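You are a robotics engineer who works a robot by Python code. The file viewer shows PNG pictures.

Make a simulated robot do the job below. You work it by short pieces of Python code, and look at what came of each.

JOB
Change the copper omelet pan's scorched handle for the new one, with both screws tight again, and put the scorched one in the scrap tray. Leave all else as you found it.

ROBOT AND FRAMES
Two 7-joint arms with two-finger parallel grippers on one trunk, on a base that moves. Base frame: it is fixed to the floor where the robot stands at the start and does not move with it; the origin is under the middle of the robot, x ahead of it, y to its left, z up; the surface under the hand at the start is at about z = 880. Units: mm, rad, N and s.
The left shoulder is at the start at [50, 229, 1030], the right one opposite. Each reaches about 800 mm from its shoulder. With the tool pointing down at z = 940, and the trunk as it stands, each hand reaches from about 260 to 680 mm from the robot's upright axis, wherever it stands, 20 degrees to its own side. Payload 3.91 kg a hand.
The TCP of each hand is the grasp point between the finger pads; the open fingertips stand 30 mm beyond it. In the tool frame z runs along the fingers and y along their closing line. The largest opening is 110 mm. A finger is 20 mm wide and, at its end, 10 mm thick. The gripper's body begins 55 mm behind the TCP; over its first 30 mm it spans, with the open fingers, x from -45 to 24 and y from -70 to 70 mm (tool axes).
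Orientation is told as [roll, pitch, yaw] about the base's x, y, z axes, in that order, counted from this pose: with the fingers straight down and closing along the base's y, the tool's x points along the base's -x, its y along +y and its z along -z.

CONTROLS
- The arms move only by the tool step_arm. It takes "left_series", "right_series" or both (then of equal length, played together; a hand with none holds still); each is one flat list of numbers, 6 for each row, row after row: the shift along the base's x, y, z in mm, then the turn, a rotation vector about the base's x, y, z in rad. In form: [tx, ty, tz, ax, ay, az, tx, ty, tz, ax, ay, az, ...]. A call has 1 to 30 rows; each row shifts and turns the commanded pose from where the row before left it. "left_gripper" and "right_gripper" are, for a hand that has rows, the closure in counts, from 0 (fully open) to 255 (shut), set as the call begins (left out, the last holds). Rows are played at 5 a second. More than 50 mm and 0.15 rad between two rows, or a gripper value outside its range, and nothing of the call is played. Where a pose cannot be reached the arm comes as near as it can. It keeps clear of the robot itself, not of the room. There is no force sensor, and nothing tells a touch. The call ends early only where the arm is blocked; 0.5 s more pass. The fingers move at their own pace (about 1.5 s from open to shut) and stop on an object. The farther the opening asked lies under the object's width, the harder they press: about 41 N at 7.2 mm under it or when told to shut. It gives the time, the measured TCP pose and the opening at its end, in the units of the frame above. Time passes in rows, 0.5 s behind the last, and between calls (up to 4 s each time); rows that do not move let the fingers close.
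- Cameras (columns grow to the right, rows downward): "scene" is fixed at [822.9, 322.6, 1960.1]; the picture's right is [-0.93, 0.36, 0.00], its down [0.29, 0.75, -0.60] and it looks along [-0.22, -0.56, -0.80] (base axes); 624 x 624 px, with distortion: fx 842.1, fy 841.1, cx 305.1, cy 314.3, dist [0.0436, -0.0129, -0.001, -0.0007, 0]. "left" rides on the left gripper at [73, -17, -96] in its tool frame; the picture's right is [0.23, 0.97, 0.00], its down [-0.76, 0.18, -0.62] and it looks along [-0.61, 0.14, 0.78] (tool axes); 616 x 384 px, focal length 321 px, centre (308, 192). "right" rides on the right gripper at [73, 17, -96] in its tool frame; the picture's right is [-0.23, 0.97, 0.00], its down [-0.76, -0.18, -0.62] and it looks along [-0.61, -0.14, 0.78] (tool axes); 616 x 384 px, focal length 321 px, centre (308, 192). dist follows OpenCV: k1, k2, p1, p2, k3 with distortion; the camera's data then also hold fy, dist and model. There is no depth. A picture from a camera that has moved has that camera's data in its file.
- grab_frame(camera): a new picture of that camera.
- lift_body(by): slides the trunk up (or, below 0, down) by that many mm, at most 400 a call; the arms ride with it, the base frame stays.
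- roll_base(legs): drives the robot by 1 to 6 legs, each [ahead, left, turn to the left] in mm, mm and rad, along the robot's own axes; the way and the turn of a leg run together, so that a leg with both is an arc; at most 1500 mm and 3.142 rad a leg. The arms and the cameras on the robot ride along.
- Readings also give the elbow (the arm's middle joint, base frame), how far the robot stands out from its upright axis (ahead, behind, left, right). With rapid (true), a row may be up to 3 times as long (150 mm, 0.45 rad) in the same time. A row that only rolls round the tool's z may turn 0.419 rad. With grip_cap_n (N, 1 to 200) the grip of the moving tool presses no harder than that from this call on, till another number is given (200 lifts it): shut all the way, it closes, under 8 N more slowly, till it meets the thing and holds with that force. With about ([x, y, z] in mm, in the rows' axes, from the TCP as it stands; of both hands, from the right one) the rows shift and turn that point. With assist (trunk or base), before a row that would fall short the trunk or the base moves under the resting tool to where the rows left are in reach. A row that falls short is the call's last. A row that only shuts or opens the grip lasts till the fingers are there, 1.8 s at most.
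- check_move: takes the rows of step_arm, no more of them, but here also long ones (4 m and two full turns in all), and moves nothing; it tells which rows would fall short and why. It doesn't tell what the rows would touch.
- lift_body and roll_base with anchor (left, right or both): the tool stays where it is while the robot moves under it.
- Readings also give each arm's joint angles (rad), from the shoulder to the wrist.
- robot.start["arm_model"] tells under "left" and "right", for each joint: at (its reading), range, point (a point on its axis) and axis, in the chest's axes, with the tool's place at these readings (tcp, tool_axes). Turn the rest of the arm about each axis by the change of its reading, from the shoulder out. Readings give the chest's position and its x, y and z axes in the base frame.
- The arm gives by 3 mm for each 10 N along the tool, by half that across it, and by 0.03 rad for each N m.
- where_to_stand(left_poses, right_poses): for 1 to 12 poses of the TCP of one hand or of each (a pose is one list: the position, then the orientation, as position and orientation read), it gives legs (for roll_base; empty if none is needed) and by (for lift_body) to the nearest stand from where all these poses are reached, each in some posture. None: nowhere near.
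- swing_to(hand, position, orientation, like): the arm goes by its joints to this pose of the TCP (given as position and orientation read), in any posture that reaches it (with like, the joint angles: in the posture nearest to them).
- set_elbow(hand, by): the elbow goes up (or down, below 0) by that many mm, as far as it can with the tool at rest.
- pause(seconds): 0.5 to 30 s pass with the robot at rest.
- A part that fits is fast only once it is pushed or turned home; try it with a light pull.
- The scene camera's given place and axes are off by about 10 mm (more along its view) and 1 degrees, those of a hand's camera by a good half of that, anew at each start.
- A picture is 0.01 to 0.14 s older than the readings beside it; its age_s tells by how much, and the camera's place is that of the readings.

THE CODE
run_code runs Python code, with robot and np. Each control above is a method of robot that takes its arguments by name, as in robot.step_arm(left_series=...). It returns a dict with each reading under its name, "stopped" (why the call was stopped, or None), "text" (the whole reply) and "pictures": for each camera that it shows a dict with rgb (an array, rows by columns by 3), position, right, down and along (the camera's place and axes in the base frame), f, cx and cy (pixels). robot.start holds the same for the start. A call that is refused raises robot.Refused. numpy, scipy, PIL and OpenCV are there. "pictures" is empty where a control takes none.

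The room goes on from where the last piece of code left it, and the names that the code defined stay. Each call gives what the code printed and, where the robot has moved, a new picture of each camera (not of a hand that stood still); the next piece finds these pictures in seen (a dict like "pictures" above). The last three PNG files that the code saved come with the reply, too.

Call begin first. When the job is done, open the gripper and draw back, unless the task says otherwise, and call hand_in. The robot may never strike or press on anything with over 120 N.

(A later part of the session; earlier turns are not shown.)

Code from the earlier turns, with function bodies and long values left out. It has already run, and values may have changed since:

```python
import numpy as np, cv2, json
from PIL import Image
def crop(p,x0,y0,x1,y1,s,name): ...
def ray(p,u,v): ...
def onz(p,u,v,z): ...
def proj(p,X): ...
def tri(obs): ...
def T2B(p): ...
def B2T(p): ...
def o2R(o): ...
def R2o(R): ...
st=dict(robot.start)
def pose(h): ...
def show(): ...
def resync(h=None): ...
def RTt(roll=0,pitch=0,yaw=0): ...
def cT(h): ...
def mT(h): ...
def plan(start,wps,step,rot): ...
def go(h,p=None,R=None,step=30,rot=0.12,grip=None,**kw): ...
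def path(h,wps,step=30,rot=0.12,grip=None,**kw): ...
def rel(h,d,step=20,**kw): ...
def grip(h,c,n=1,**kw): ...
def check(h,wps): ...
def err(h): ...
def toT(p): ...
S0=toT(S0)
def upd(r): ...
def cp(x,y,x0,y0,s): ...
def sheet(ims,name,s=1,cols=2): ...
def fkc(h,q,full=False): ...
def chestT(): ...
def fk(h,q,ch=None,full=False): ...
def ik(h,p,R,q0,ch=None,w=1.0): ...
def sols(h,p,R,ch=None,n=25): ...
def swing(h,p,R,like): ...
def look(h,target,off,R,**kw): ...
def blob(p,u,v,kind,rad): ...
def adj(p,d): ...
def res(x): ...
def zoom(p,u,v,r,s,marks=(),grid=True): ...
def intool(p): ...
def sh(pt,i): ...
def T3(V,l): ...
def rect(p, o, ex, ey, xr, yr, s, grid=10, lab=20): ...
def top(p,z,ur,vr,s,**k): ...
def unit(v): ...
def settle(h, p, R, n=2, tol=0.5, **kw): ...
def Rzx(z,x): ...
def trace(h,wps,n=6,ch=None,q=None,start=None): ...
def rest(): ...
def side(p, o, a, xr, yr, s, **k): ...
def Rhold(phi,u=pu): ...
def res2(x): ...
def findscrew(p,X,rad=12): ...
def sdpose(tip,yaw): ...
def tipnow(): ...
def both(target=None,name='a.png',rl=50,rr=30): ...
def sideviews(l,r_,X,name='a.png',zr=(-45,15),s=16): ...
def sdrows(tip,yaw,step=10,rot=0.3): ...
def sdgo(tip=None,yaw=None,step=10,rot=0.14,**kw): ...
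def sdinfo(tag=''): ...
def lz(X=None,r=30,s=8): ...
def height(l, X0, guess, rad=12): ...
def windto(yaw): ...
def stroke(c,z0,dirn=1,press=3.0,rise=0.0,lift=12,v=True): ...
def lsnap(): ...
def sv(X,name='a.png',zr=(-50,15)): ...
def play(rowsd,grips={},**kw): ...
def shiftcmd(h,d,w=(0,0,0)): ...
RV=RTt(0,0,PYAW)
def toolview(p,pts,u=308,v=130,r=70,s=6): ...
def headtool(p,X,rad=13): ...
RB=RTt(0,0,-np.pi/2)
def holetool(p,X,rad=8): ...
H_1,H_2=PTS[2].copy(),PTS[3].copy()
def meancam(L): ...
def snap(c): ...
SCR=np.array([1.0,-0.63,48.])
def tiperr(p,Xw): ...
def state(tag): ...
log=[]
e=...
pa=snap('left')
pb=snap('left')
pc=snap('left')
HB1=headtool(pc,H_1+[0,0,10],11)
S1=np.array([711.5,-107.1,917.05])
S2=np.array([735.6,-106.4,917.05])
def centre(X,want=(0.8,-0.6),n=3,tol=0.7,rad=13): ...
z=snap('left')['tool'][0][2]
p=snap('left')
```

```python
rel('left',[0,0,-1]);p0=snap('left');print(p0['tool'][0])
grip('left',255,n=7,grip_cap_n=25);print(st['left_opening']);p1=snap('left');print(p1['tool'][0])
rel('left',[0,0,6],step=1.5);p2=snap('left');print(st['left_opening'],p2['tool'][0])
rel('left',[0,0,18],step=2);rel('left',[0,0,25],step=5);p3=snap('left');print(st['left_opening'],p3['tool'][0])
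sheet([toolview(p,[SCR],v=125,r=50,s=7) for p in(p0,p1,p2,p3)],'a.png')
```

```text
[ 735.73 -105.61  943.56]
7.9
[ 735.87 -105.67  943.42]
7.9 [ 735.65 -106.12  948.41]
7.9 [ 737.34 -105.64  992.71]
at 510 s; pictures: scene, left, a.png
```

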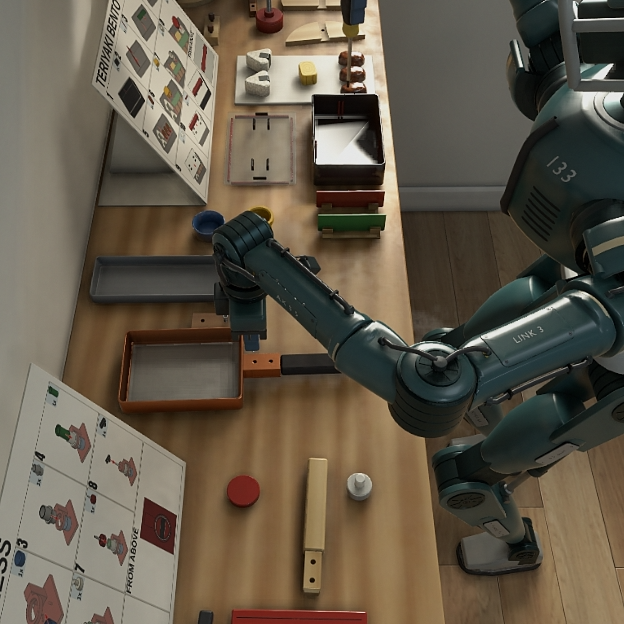

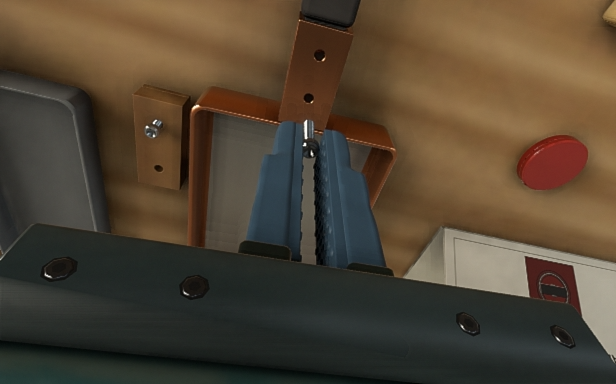

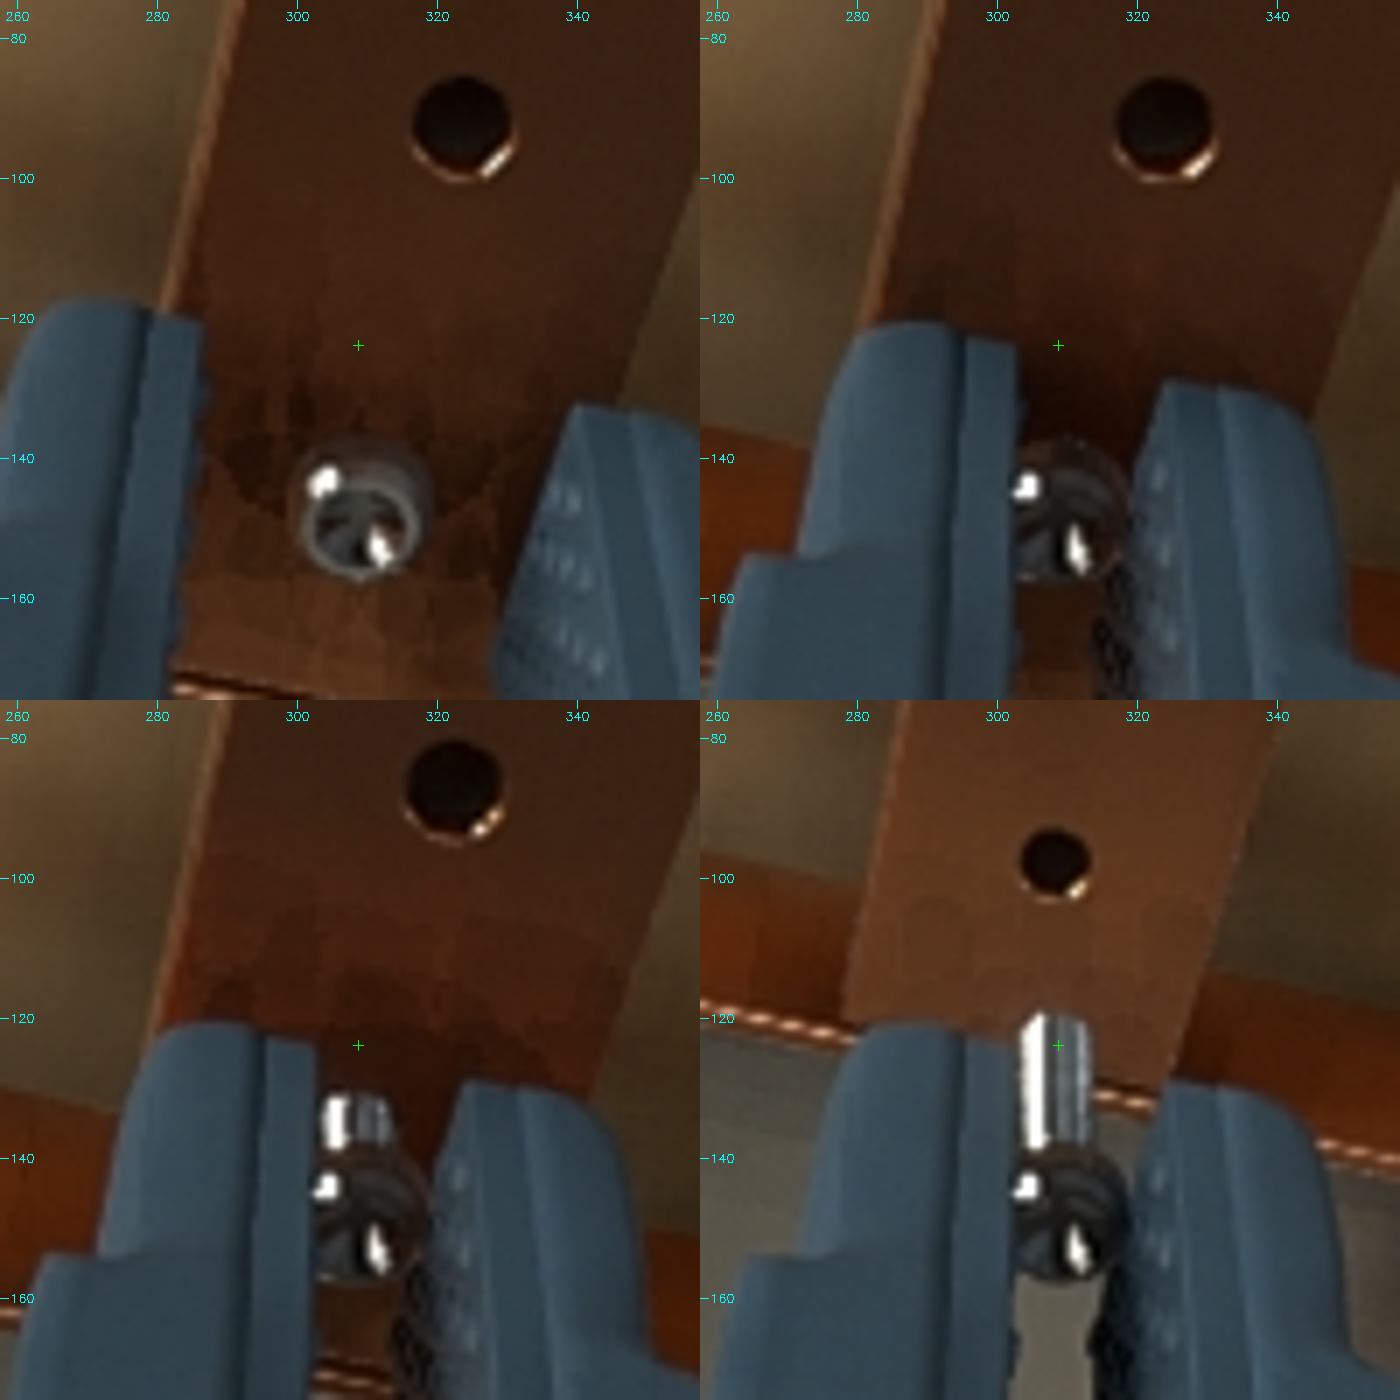

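```python
PHOLES=p3;print(holetool(p3,np.r_[S1[:2],913.2]),holetool(p3,np.r_[S2[:2],913.2]))
SCR=np.array([1.2,-0.63,48.])
go('left',H_2+[0,0,45]-RB@SCR,RB,step=15,rot=0.12)
go('left',H_2+[0,0,17]-RB@SCR,RB,step=6);rest();show();print(err('left'))
p=snap('left');a=holetool(p,H_2);b=headtool(p,H_1+[0,0,10],11);print(a,b,tiperr(p,a[1]))
Image.fromarray(toolview(p,[SCR,SCR+[0,0,17]],u=280,v=120,r=60,s=8)).save('a.png')
```

```text
(array([26.09, -0.86, 79.56]), array([ 711.13, -107.23,  913.2 ]), array([319. ,  54.5]), np.float64(5.3)) (array([ 1.79, -1.01, 79.51]), array([ 735.42, -106.41,  913.2 ]), array([308.1,  97.4]), np.float64(4.7))
left T [ 821.   -196.16  964.5 ] rpyT [0.002, 0.004, -1.572] open 7.9 q [1.581, 0.094, -1.618, 0.716, 1.609, -1.548, -0.948] elbT [ 565.08  -38.38 1160.5 ]
right T [ 582.98 -550.68 1231.  ] rpyT [0.002, 0.004, 0.307] open 32.6 q [2.414, 0.946, -1.801, 1.733, 2.142, -1.944, 0.531] elbT [ 386.7  -744.82 1302.4 ]
t 515.0 baseT [ 201.99 -272.84] -0.004 chest [93.5, -330.5, 1158.8] out [672.0, 295.0, 302.0, 537.0]
(array([ 0.88, -1.48, -0.3 ]), [0.0036, -0.002, -0.001])
(array([ 2.06, -2.01, 64.83]), array([ 819.53, -193.11,  899.85]), array([306.5, 107.3]), np.float64(5.5)) (array([  1.73, -38.95,  54.74]), array([ 782.57, -193.44,  909.86]), array([234.3, 100.2]), np.float64(8.0)) [ -1.35   0.93 -16.83]
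at 515 s; pictures: scene, left, a.png
```

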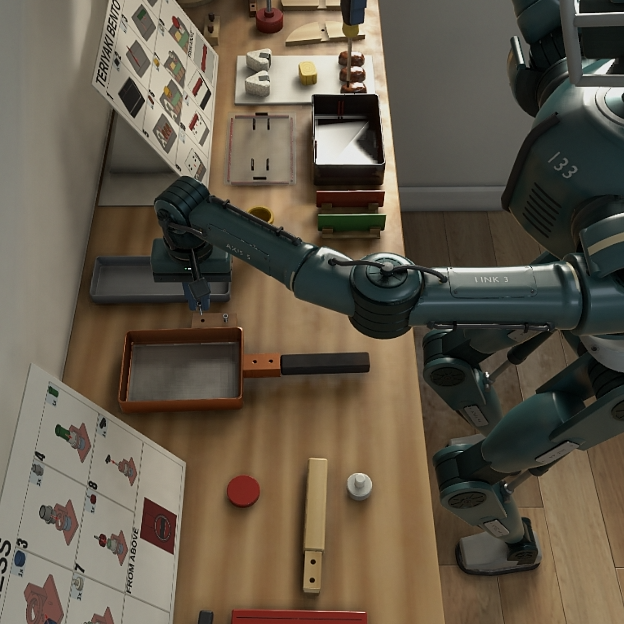

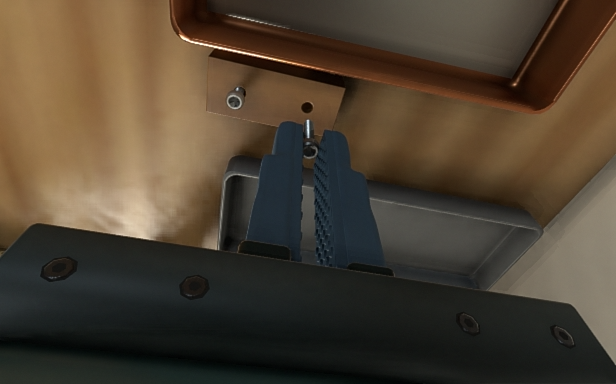

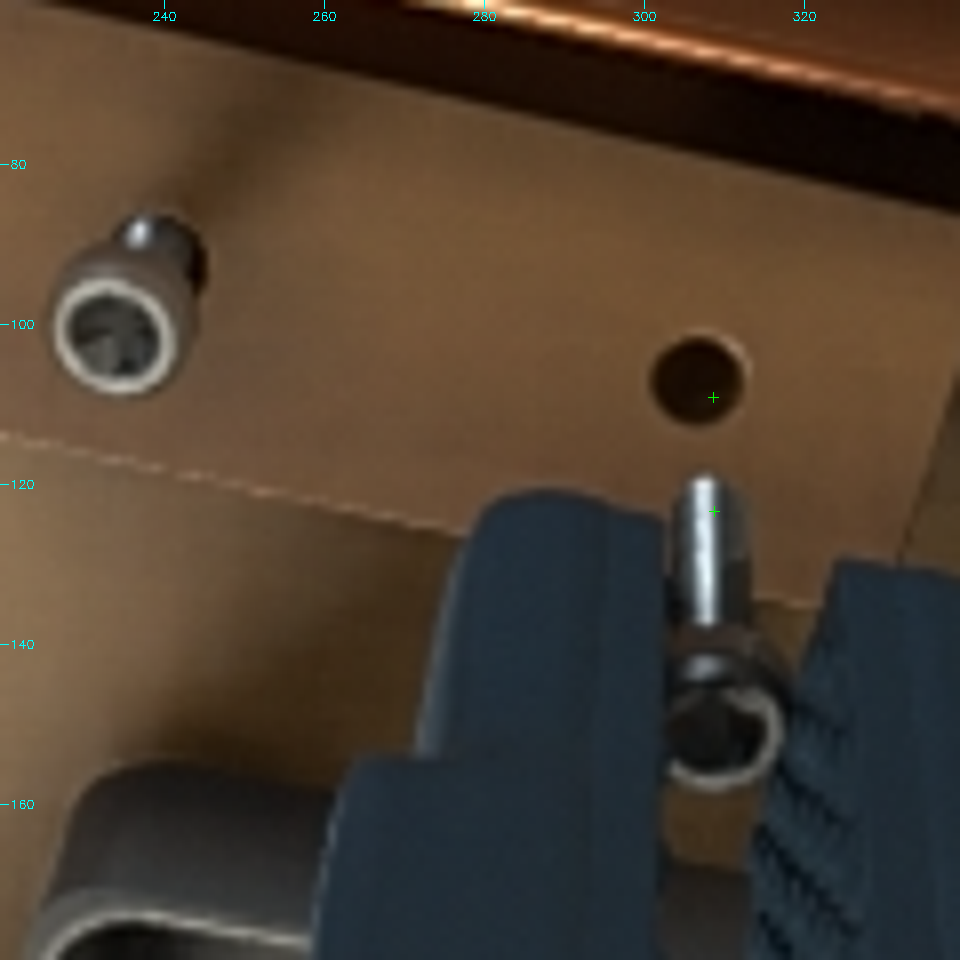

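```python
def patch(p,L,r,s=6): return top(p,L[2],(L[0]-r,L[0]+r),(L[1]-r,L[1]+r),s,grid=0)
def track(pref,p,L,r=5,m=5,s=6):
    a=patch(pref,L,r,s).astype('f4');b=patch(p,L,r+m,s).astype('f4')
    c=cv2.matchTemplate(b,a,cv2.TM_CCOEFF_NORMED);_,mx,_,(x,y)=cv2.minMaxLoc(c)
    return np.array([x/s-m,y/s-m,0]),mx
def insert(pref,Hw,L,r=5,zstop=14,gate=0.5,log=None):
    def look_():
        p=snap('left');d,mx=track(pref,p,L,r);e=tiperr(p,Hw+d)
        lag=p['tool'][0][2]-cT('left')[0][2];print('err',e,'match',round(mx,2),'lag',round(lag,1));
        if log is not None: log.append(p)
        return e,lag,mx
    e,lag,mx=look_()
    for i in range(25):
        if mx<0.6: print('lost');return False
        if e[2]<-3.5: dz=min(4,-e[2]-2.5)
        elif np.linalg.norm(e[:2])<gate: break
        else: dz=0
        rel('left',[e[0]*0.6,e[1]*0.6,-dz],step=1.5);e,lag,mx=look_()
    else: return False
    lag0=lag
    while e[2]<zstop:
        rel('left',[e[0]*0.5,e[1]*0.5,-(1.5 if e[2]<4 else 2.5)],step=1);e,lag,mx=look_()
        if lag-min(lag0,0.5)>2.6 or mx<0.6: print('blocked at',e[2]);return False
    return True
log=[];L=b[1].copy();L[2]=912;L=onz(p,234,101.5,912)
ok=insert(p,a[1],L,r=4.5,zstop=12.5,log=log);print(ok)
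sheet([toolview(q,[SCR],v=130,r=35,s=6) for q in log[-8:]],'a.png',cols=4)
```

```text
err [ -1.35   0.93 -16.83] match 1.0 lag -0.1
err [ -0.4    0.84 -13.58] match 0.96 lag 0.6
err [ 0.77  1.22 -7.73] match 0.97 lag -1.2
err [ 0.41 -0.43 -4.63] match 0.96 lag -0.3
err [ 0.41  0.28 -1.63] match 0.96 lag -1.2
err [-0.65 -0.43 -1.93] match 0.96 lag 0.6
err [ 0.12 -0.59 -0.43] match 0.96 lag 0.6
err [-0.09 -0.54  0.82] match 0.94 lag 0.8
err [ 0.04 -0.1   3.82] match 0.97 lag -0.7
err [-0.06 -0.08  5.32] match 0.94 lag -0.7
err [-0.92  0.73  6.67] match 0.95 lag 0.5
err [-0.02  0.99  9.52] match 0.97 lag 0.1
err [ 0.21  0.91 12.72] match 0.96 lag -0.6
True
at 524 s; pictures: scene, left, a.png
```

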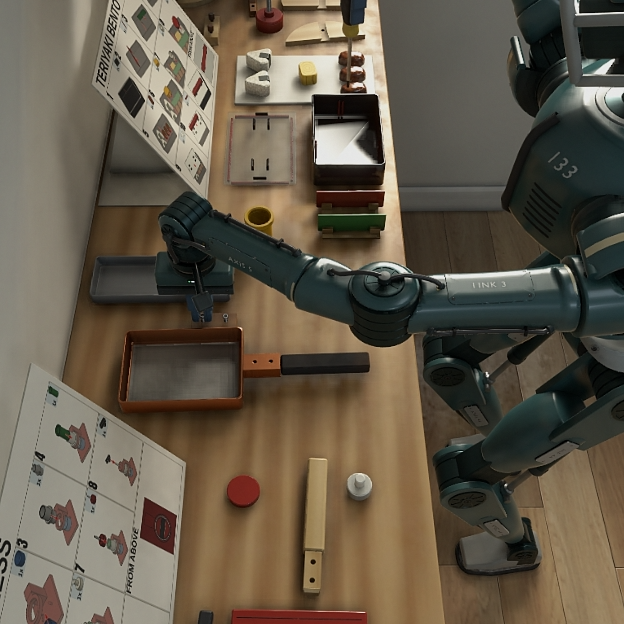

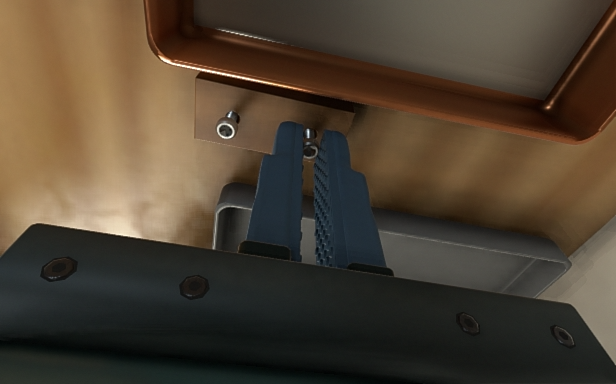

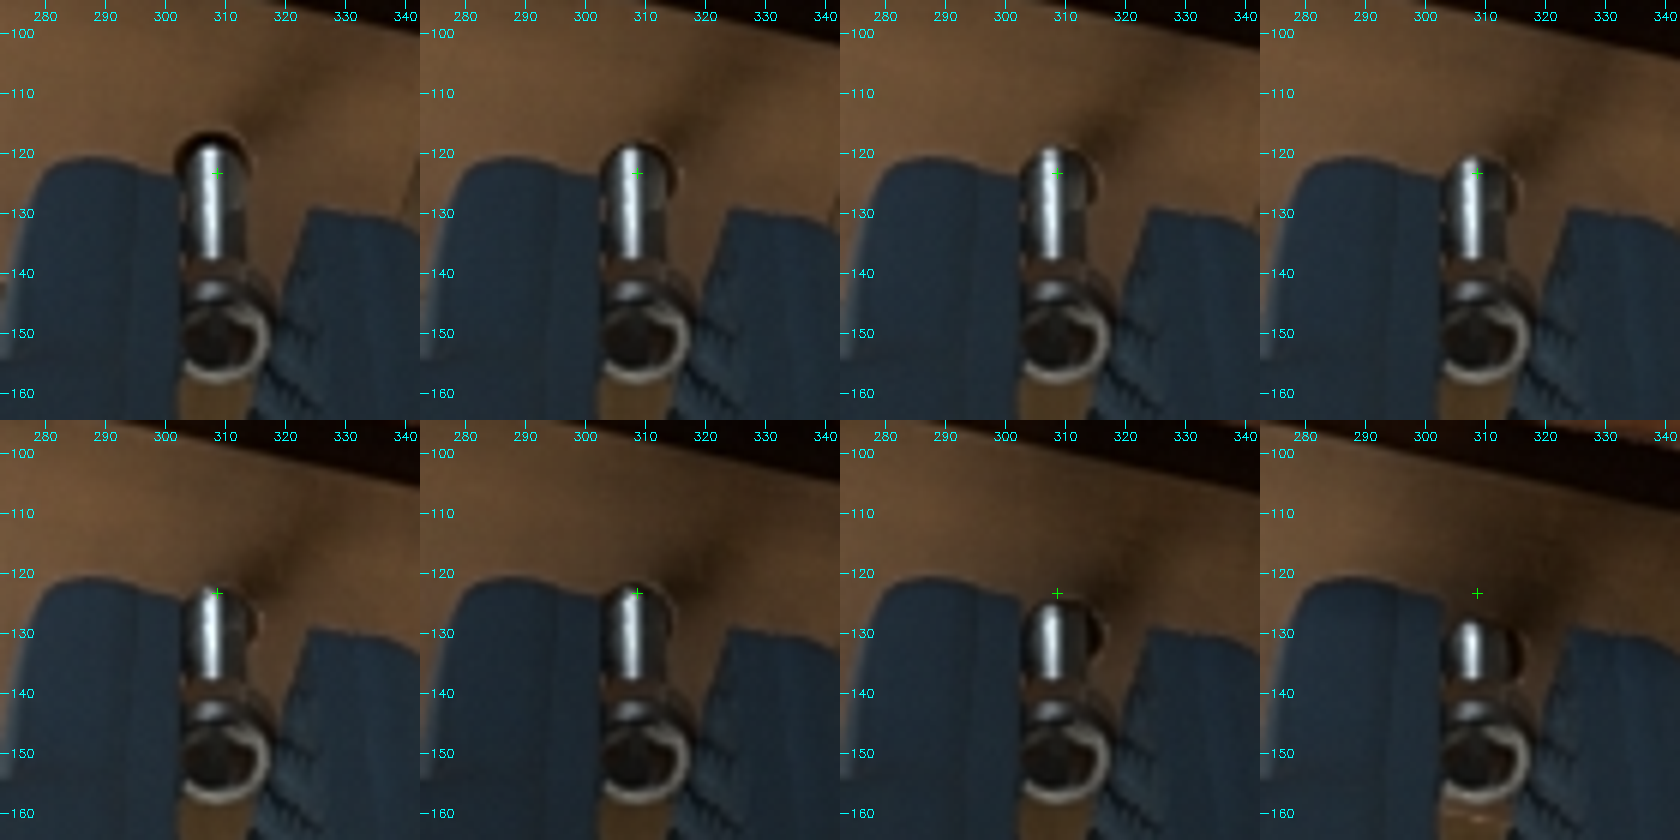

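```python
rel('left',[0,0,-1.2]);grip('left',210,n=4);rel('left',[0,0,35],step=6);rest();pc=snap('left')
HB=[headtool(pc,H+[0,0,10],11)[1] for H in(H_1,H_2)];print(HB)
go('left',[770,-240,1060],RTt(0,0,-0.2),rot=0.14,grip=120);rest();TR1=snap('left')
go('left',[760,-285,1060],RTt(0,-0.2,0.0),rot=0.14);rest();TR2=snap('left');show()
sheet([top(p,902,(740,1030),(-350,-170),5) for p in(TR1,TR2)],'a.png',cols=1)
```

```text
[array([ 782.22, -193.44,  909.86]), array([ 818.75, -192.77,  909.85])]
left T [ 760.44 -287.43 1058.3 ] rpyT [0.003, -0.202, -0.001] open 58.0 q [1.765, 0.096, -1.592, 1.152, 1.569, -1.552, 1.058] elbT [ 558.24  -35.83 1220.5 ]
right T [ 582.98 -550.68 1231.  ] rpyT [0.002, 0.004, 0.307] open 32.6 q [2.412, 0.948, -1.801, 1.738, 2.14, -1.943, 0.532] elbT [ 386.67 -744.73 1304.7 ]
t 532.5 baseT [ 201.99 -272.84] -0.004 chest [92.7, -330.9, 1159.7] out [588.0, 295.0, 300.0, 537.0]
at 532 s; pictures: scene, left, a.png
```

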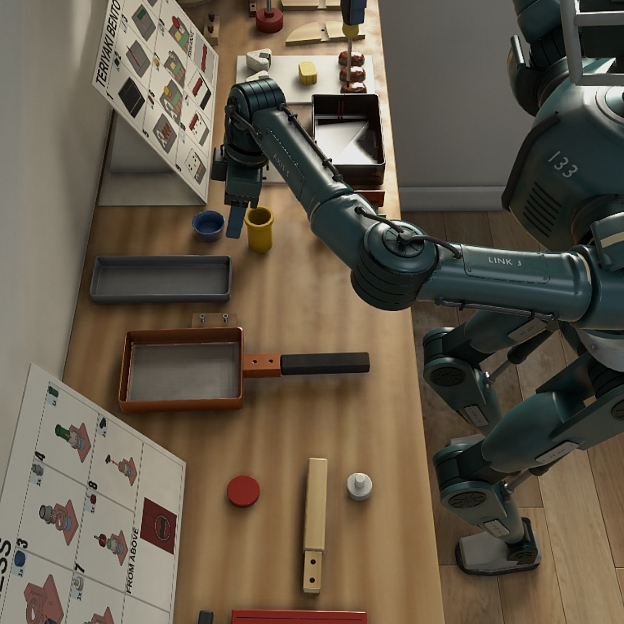

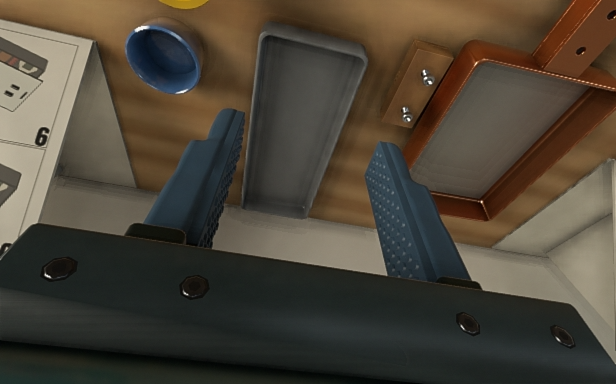

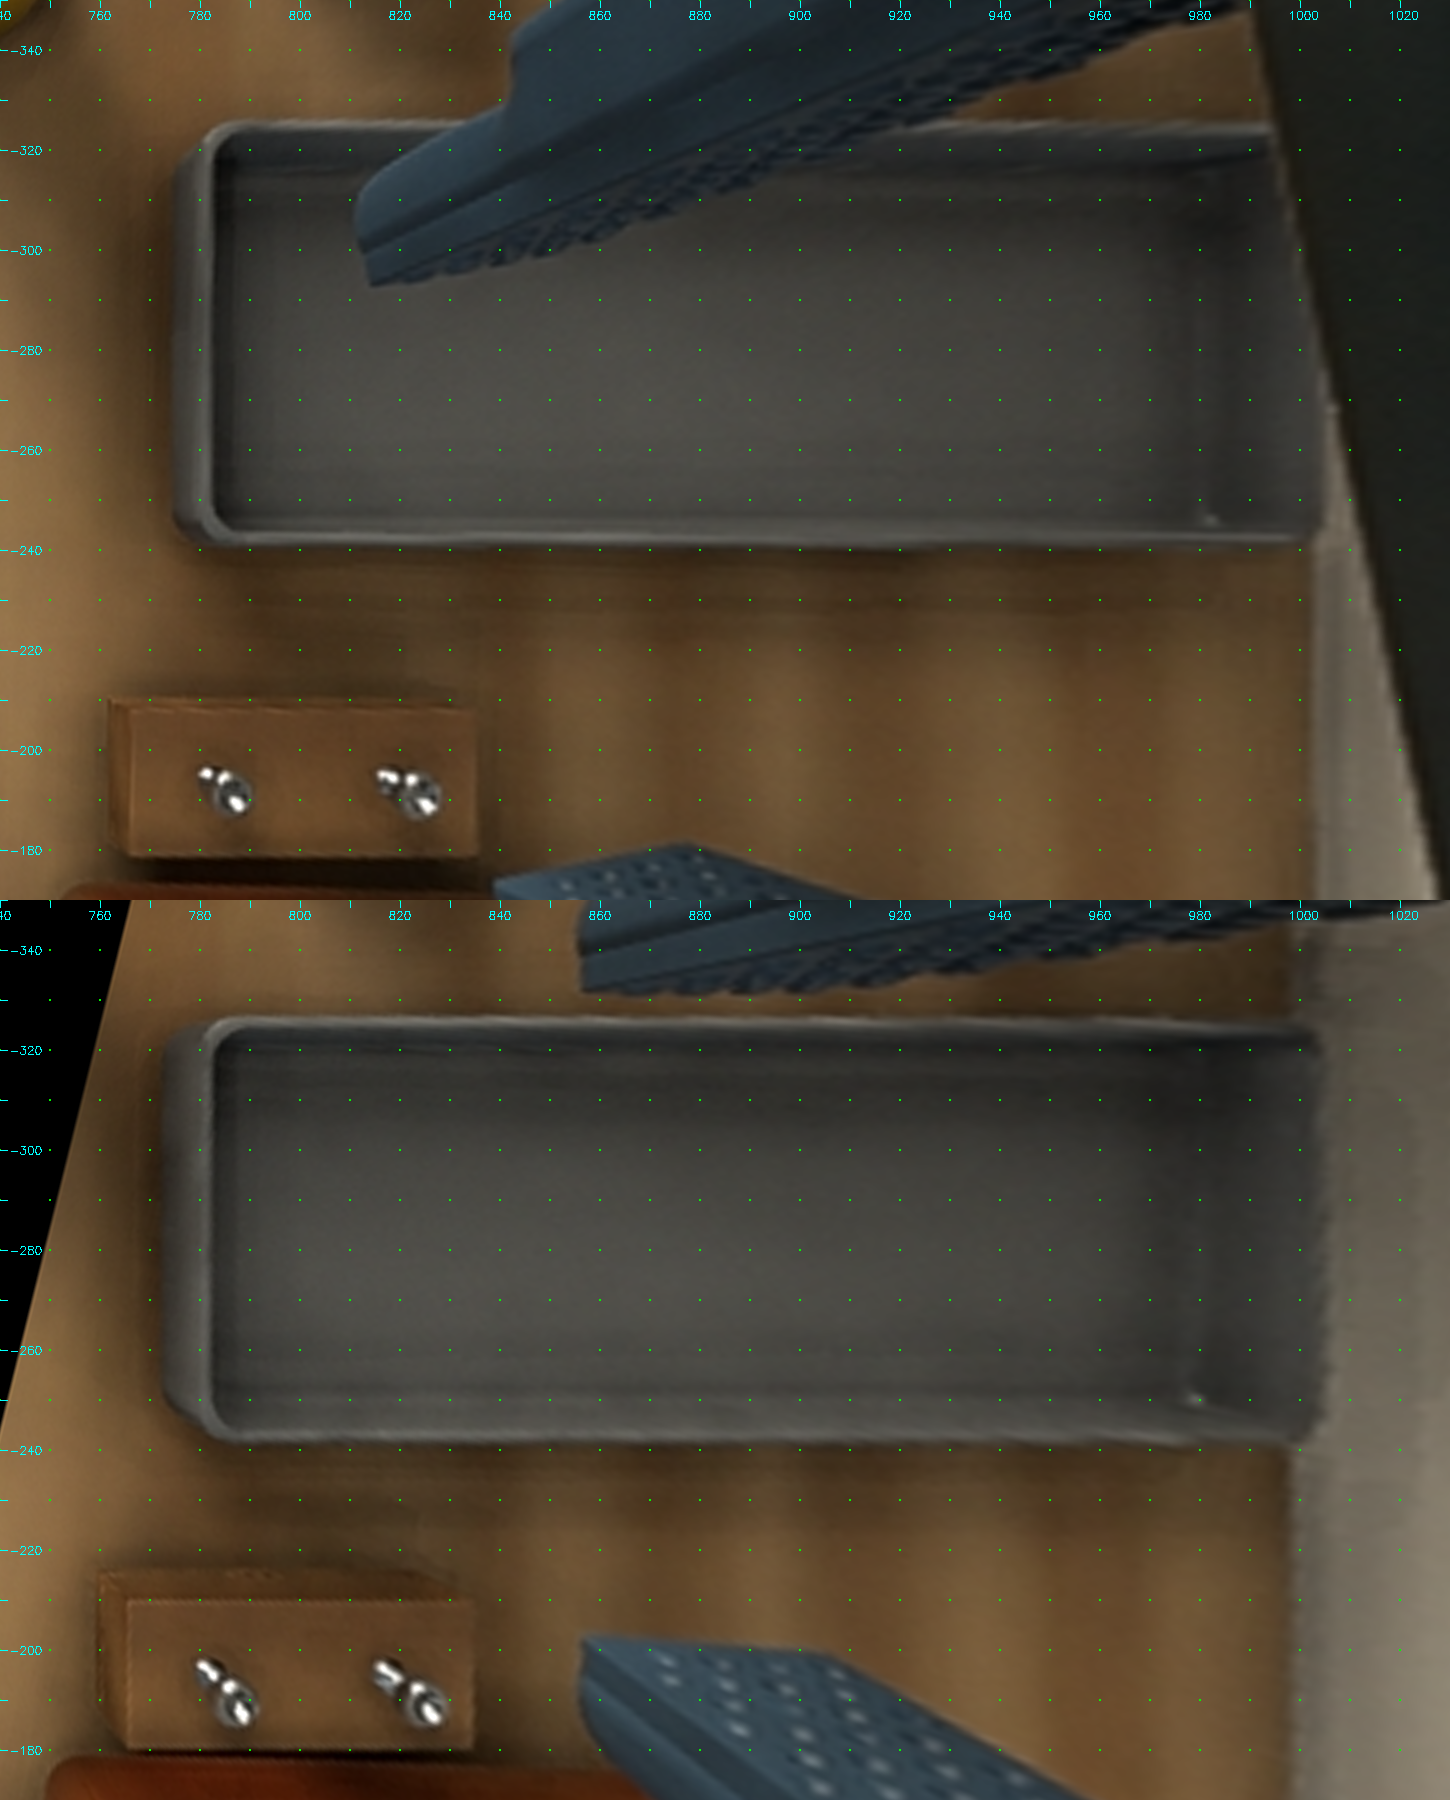

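```python
PYAW=0.035;pu=np.array([np.cos(PYAW),np.sin(PYAW),0]);pv=np.array([-np.sin(PYAW),np.cos(PYAW),0])
RP=RTt(0,-0.5,PYAW)
PO=S1-pu*68;PO[2]=923.5;print(PO)
W=[(PO+[0,0,70],RP),(PO,RP),(PO-pu*70,RP),(PO-pu*70+[0,0,80],RP),([800,-283.5,1000],RTt(0,-0.5,0)),([875,-283.5,916],RTt(0,-0.5,0))]
trace('left',W);print(check('left',W))
go('left',[680,-140,1040],RP,grip=130);go('left',PO+[0,0,45],RP,step=15);rest()
O1=snap('left')
go('left',PO,RP,step=8);rest();O2=snap('left');show();print(err('left'))
def tv(p,z,ur=(-60,130),vr=(-30,30),s=8,o=None,**k): 
    o=np.r_[S1[:2],z]-pu*68 if o is None else np.r_[o[:2],z]
    return rect(p,o,pu,pv,ur,vr,s,**k)
sheet([tv(O1,913.2),tv(O2,913.2)],'a.png',cols=1)
```

```text
[ 643.54 -109.48  923.5 ]
[ 1.72  0.86 -1.73  2.23  1.12 -1.4   1.46] 0.0 elbow [ 468.66  174.72 1188.22]
[ 1.57  0.84 -1.83  2.2   0.91 -1.31  1.53] 0.0 elbow [ 474.84  170.42 1155.35]
[ 1.55  0.88 -1.86  2.44  0.83 -1.43  1.7 ] 0.0 elbow [ 465.74  179.09 1149.96]
[ 1.74  0.91 -1.7   2.47  1.14 -1.51  1.63] 0.0 elbow [ 458.3   183.8  1191.82]
[ 1.65  0.15 -1.66  1.28  1.2  -1.31  1.2 ] 0.0 elbow [ 562.65  -21.2  1181.39]
[ 1.47 -0.06 -1.69  0.72  1.2  -1.09  0.91] 0.0 elbow [ 560.29  -87.39 1126.85]
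every row is in reach
left T [ 643.24 -111.49  924.5 ] rpyT [0.005, -0.497, 0.034] open 53.7 q [1.59, 0.822, -1.854, 2.192, 0.913, -1.307, 1.548] elbT [ 478.04  164.98 1162.5 ]
right T [ 582.98 -550.68 1231.  ] rpyT [0.002, 0.004, 0.307] open 32.6 q [2.409, 0.953, -1.805, 1.745, 2.138, -1.936, 0.534] elbT [ 387.93 -745.53 1304.6 ]
t 538.3 baseT [ 201.99 -272.84] -0.004 chest [93.5, -329.7, 1162.2] out [463.0, 295.0, 508.0, 538.0]
(array([-0.3 , -2.04,  1.  ]), [0.0039, 0.0028, 0.0015])
at 538 s; pictures: scene, left, a.png
```

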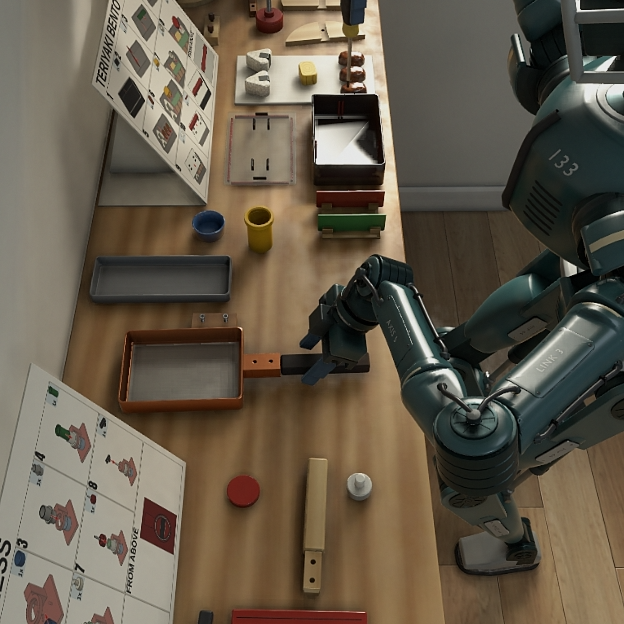

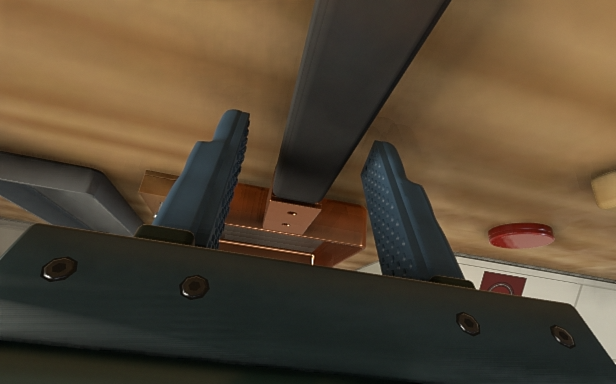

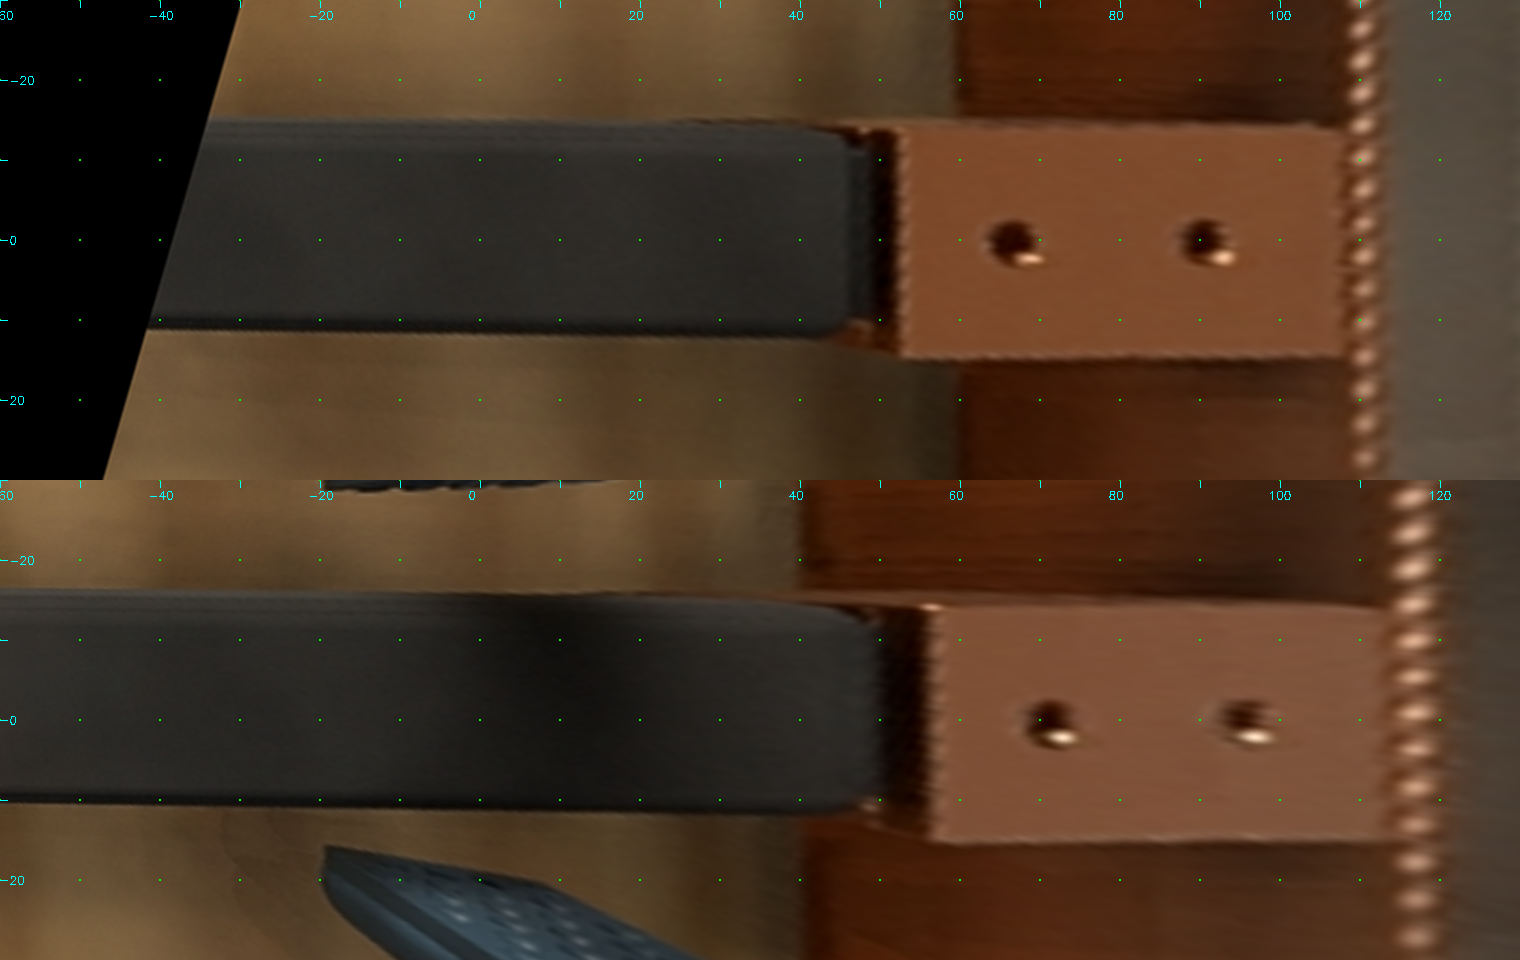

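```python
rel('left',pv*1.5);grip('left',255,n=6,grip_cap_n=200);print(st['left_opening']);O3=snap('left');OLDG=O3['tool'];OLDCMD=cT('left');print(OLDG[0],OLDCMD[0])
sa=snap('scene')
def panshift(a=None):
    a=a or S0;b=snap('scene');out=[]
    for (x0,y0,x1,y1) in((112,385,145,416),(118,322,150,348)):
        t=a['rgb'][y0:y1,x0:x1].astype('f4');w=b['rgb'][y0-14:y1+14,x0-14:x1+14].astype('f4')
        t=cv2.resize(t,None,fx=4,fy=4,interpolation=cv2.INTER_CUBIC);w=cv2.resize(w,None,fx=4,fy=4,interpolation=cv2.INTER_CUBIC)
        _,mx,_,(x,y)=cv2.minMaxLoc(cv2.matchTemplate(w,t,cv2.TM_CCOEFF_NORMED));out.append((x/4-14,y/4-14,round(mx,2)))
    return out
print(panshift());Os=[O3]
for d in(5,10,15,15,20):
    rel('left',-pu*d,step=2.5);s_=panshift(sa);print(d,s_,err('left'));Os.append(snap('left'))
    if abs(s_[0][0])>2.5: break
sheet([zoom(p,305,190,60,5) for p in Os],'a.png',cols=3)
```

```text
27.1
[ 643.9  -109.93  925.07] [ 643.51 -107.96  923.5 ]
[(-0.25, 0.0, 0.97), (0.25, 0.5, 0.97)]
5 [(0.0, 0.0, 1.0), (0.0, 0.0, 1.0)] (array([-0.86, -2.25, -0.1 ]), [0.0022, 0.0007, -0.0005])
10 [(0.75, 0.25, 0.98), (0.75, 0.0, 0.99)] (array([-0.59, -3.54,  0.6 ]), [0.0022, 0.0007, -0.0005])
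15 [(0.75, 0.25, 0.98), (0.75, 0.0, 0.99)] (array([ 0.1 , -1.67, -0.9 ]), [0.0032, -0.0013, 0.0])
15 [(0.75, 0.25, 0.98), (0.75, 0.0, 0.99)] (array([ 1.71, -0.85, -2.1 ]), [0.0039, 0.0028, 0.0005])
20 [(0.75, 0.25, 0.98), (0.75, 0.0, 0.99)] (array([ 1.02, -1.  , -1.4 ]), [0.0039, 0.0028, 0.0015])
at 548 s; pictures: scene, left, a.png
```

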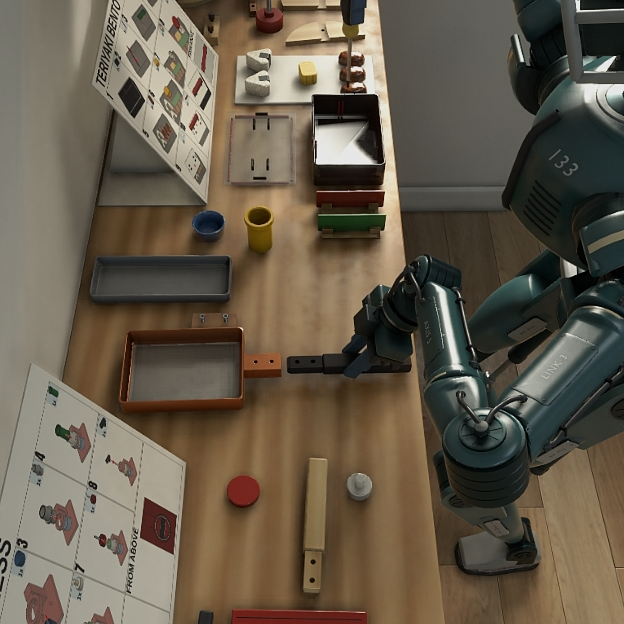

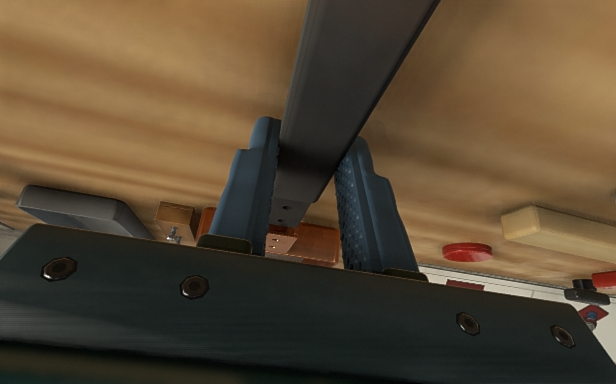

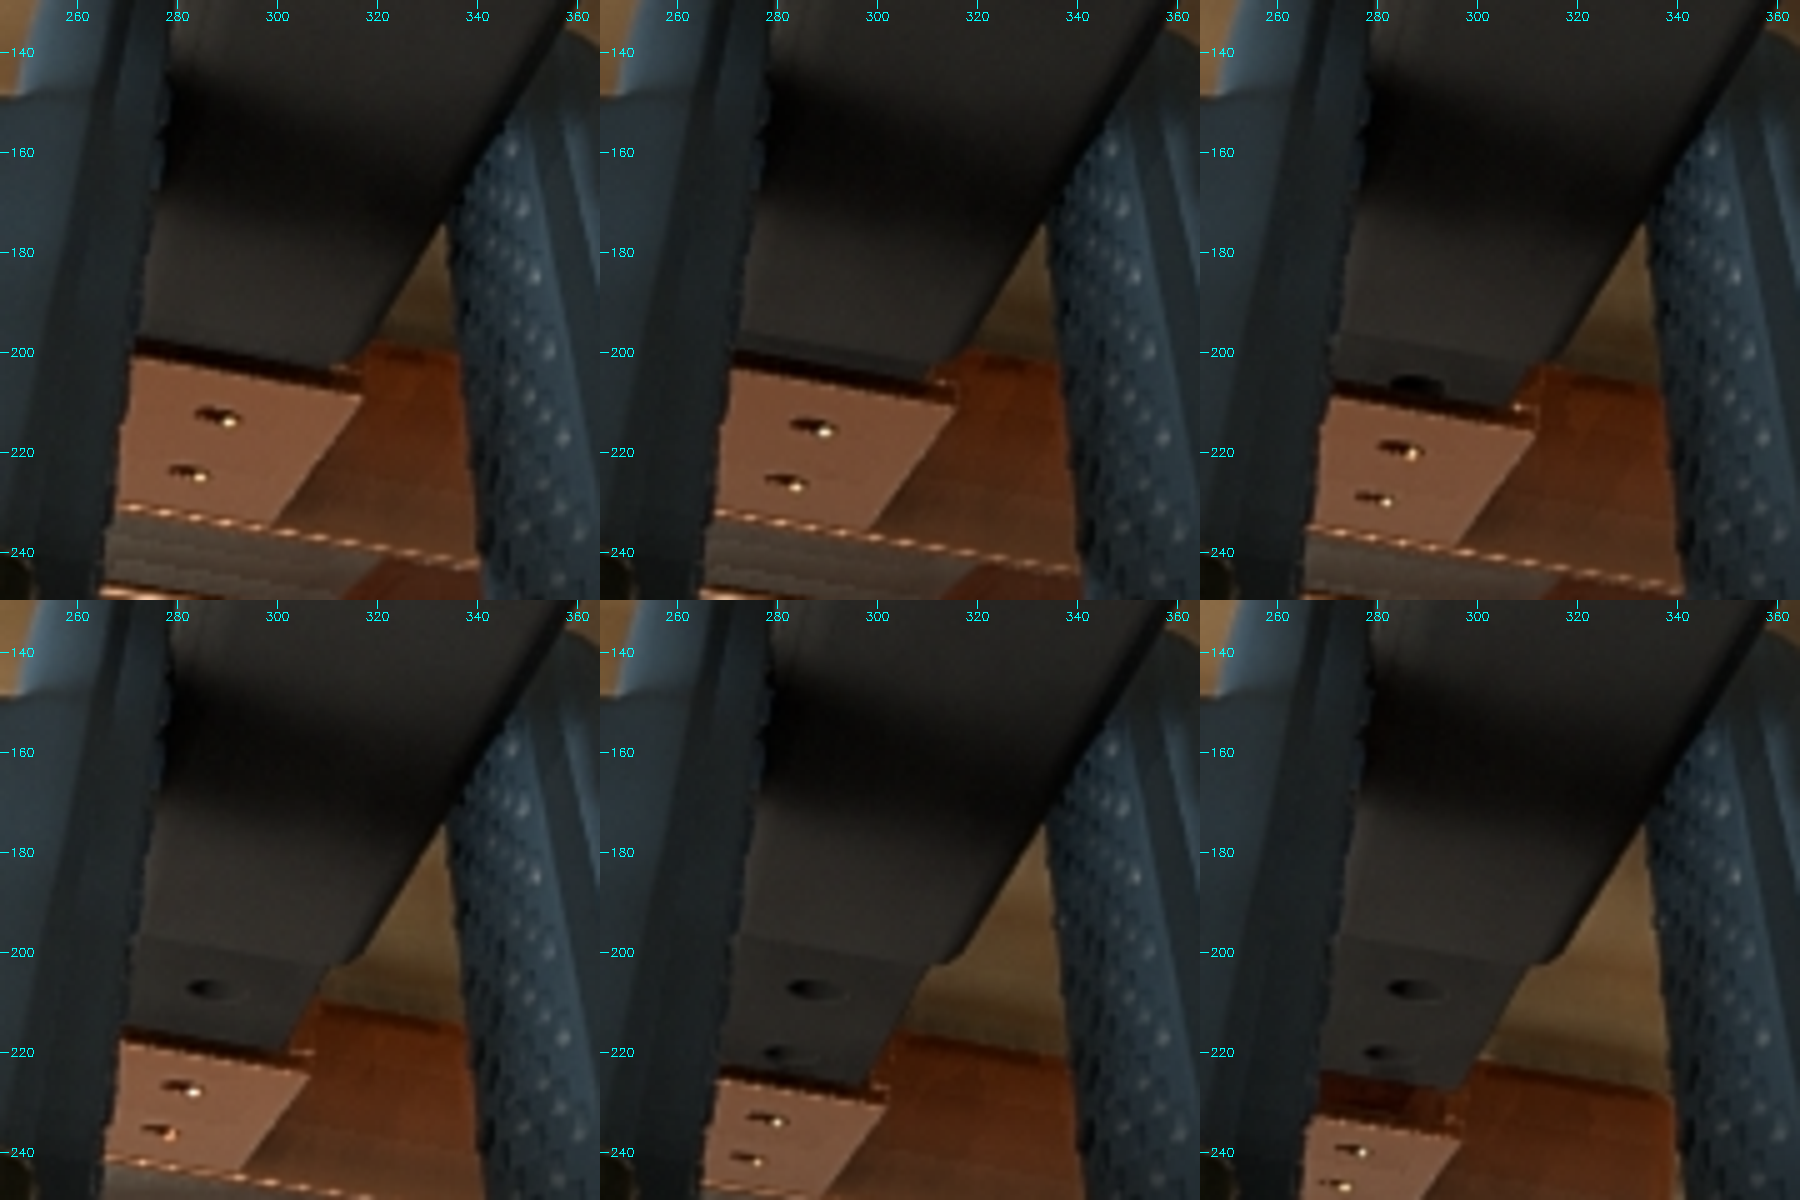

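```python
RP0=RTt(0,-0.5,0)
rel('left',[0,0,80],step=15)
path('left',[([700,-200,1020],RP0),([860,-283,1010],RP0)],step=20)
go('left',[875,-282.5,945],RP0,step=10);rest();show();print(err('left'))
p=snap('left');s_=snap('scene')
Image.fromarray(zoom(s_,170,270,110,4)).save('a.png')
```

```text
left T [ 875.92 -285.84  944.8 ] rpyT [0.003, -0.499, -0.005] open 27.0 q [1.534, -0.056, -1.702, 0.75, 1.248, -1.126, 0.913] elbT [ 562.06  -83.88 1146.5 ]
right T [ 582.98 -550.68 1230.9 ] rpyT [0.002, 0.004, 0.307] open 32.6 q [2.414, 0.948, -1.803, 1.737, 2.142, -1.943, 0.531] elbT [ 388.75 -745.44 1303.5 ]
t 555.9 baseT [ 201.99 -272.84] -0.004 chest [95.0, -329.2, 1158.4] out [694.0, 295.0, 295.0, 537.0]
(array([ 0.96, -3.38, -0.2 ]), [0.0032, 0.001, -0.0035])
at 556 s; pictures: scene, left, a.png
```

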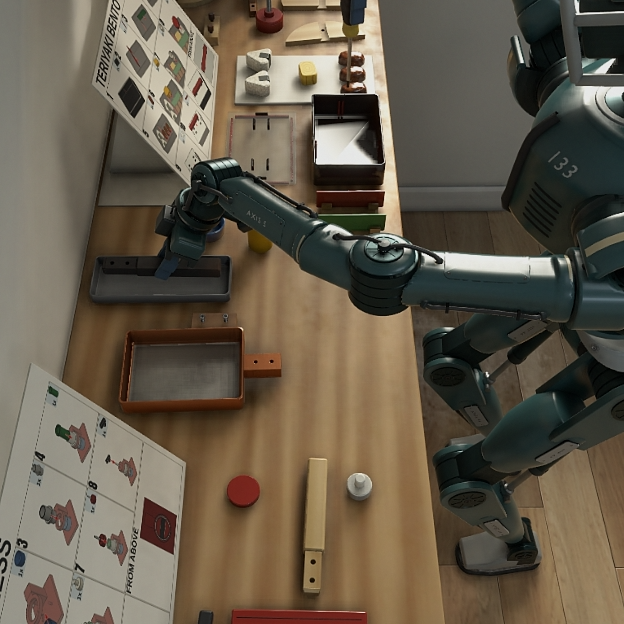

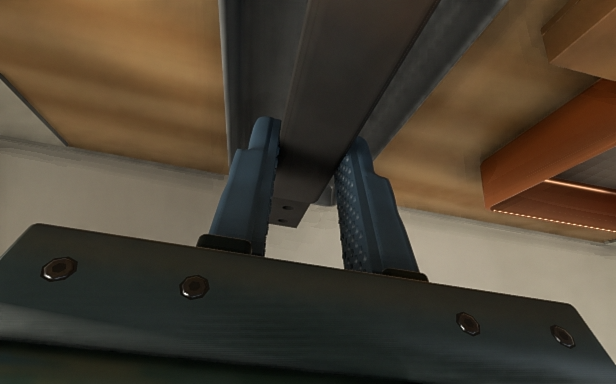

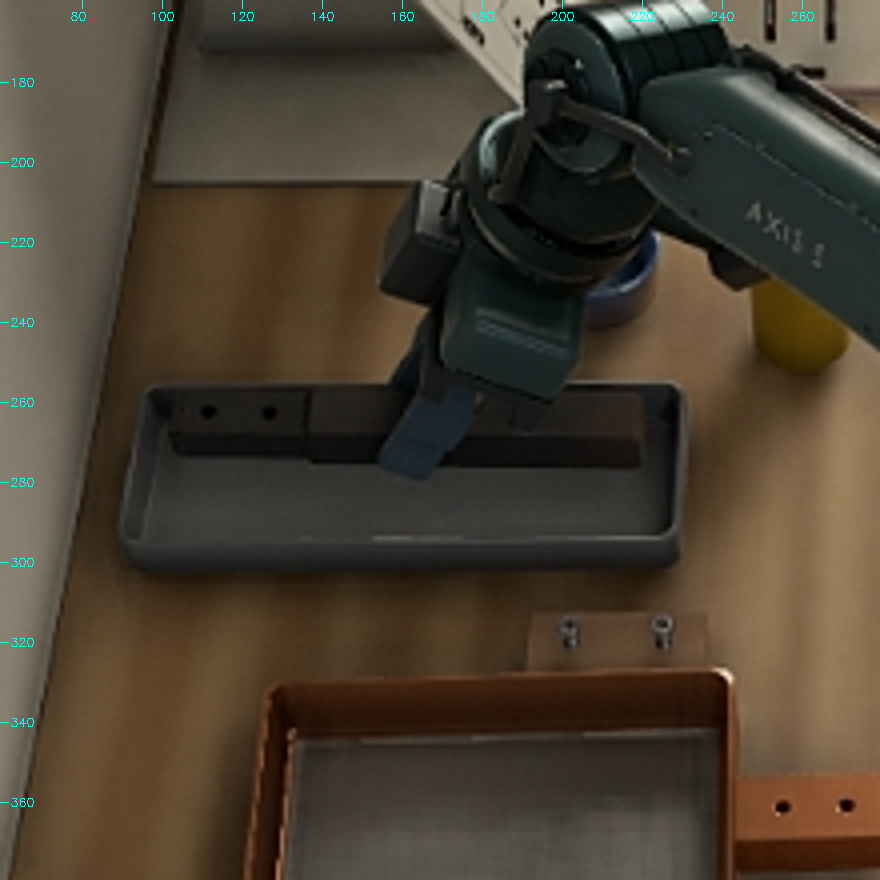

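```python
rel('left',[2,4,-20],step=5)
for i in range(8):
    rel('left',[0,0,-2],step=2);z=snap('left')['tool'][0][2];lag=z-cT('left')[0][2];print(round(z,1),round(lag,1))
    if lag>2.0 or z<914: break
rel('left',[0,0,1.5]);grip('left',165,n=4);print(st['left_opening'])
rel('left',[-10,0,50],step=8);go('left',[780,-260,1060],RTt(0,-0.2,0),grip=110);rest()
p=snap('left');s_=snap('scene');Image.fromarray(zoom(s_,170,270,110,4)).save('a.png')
```

```text
923.4 0.4
921.8 0.8
920.7 1.7
919.4 2.4
38.8
at 565 s; pictures: scene, left, a.png
```

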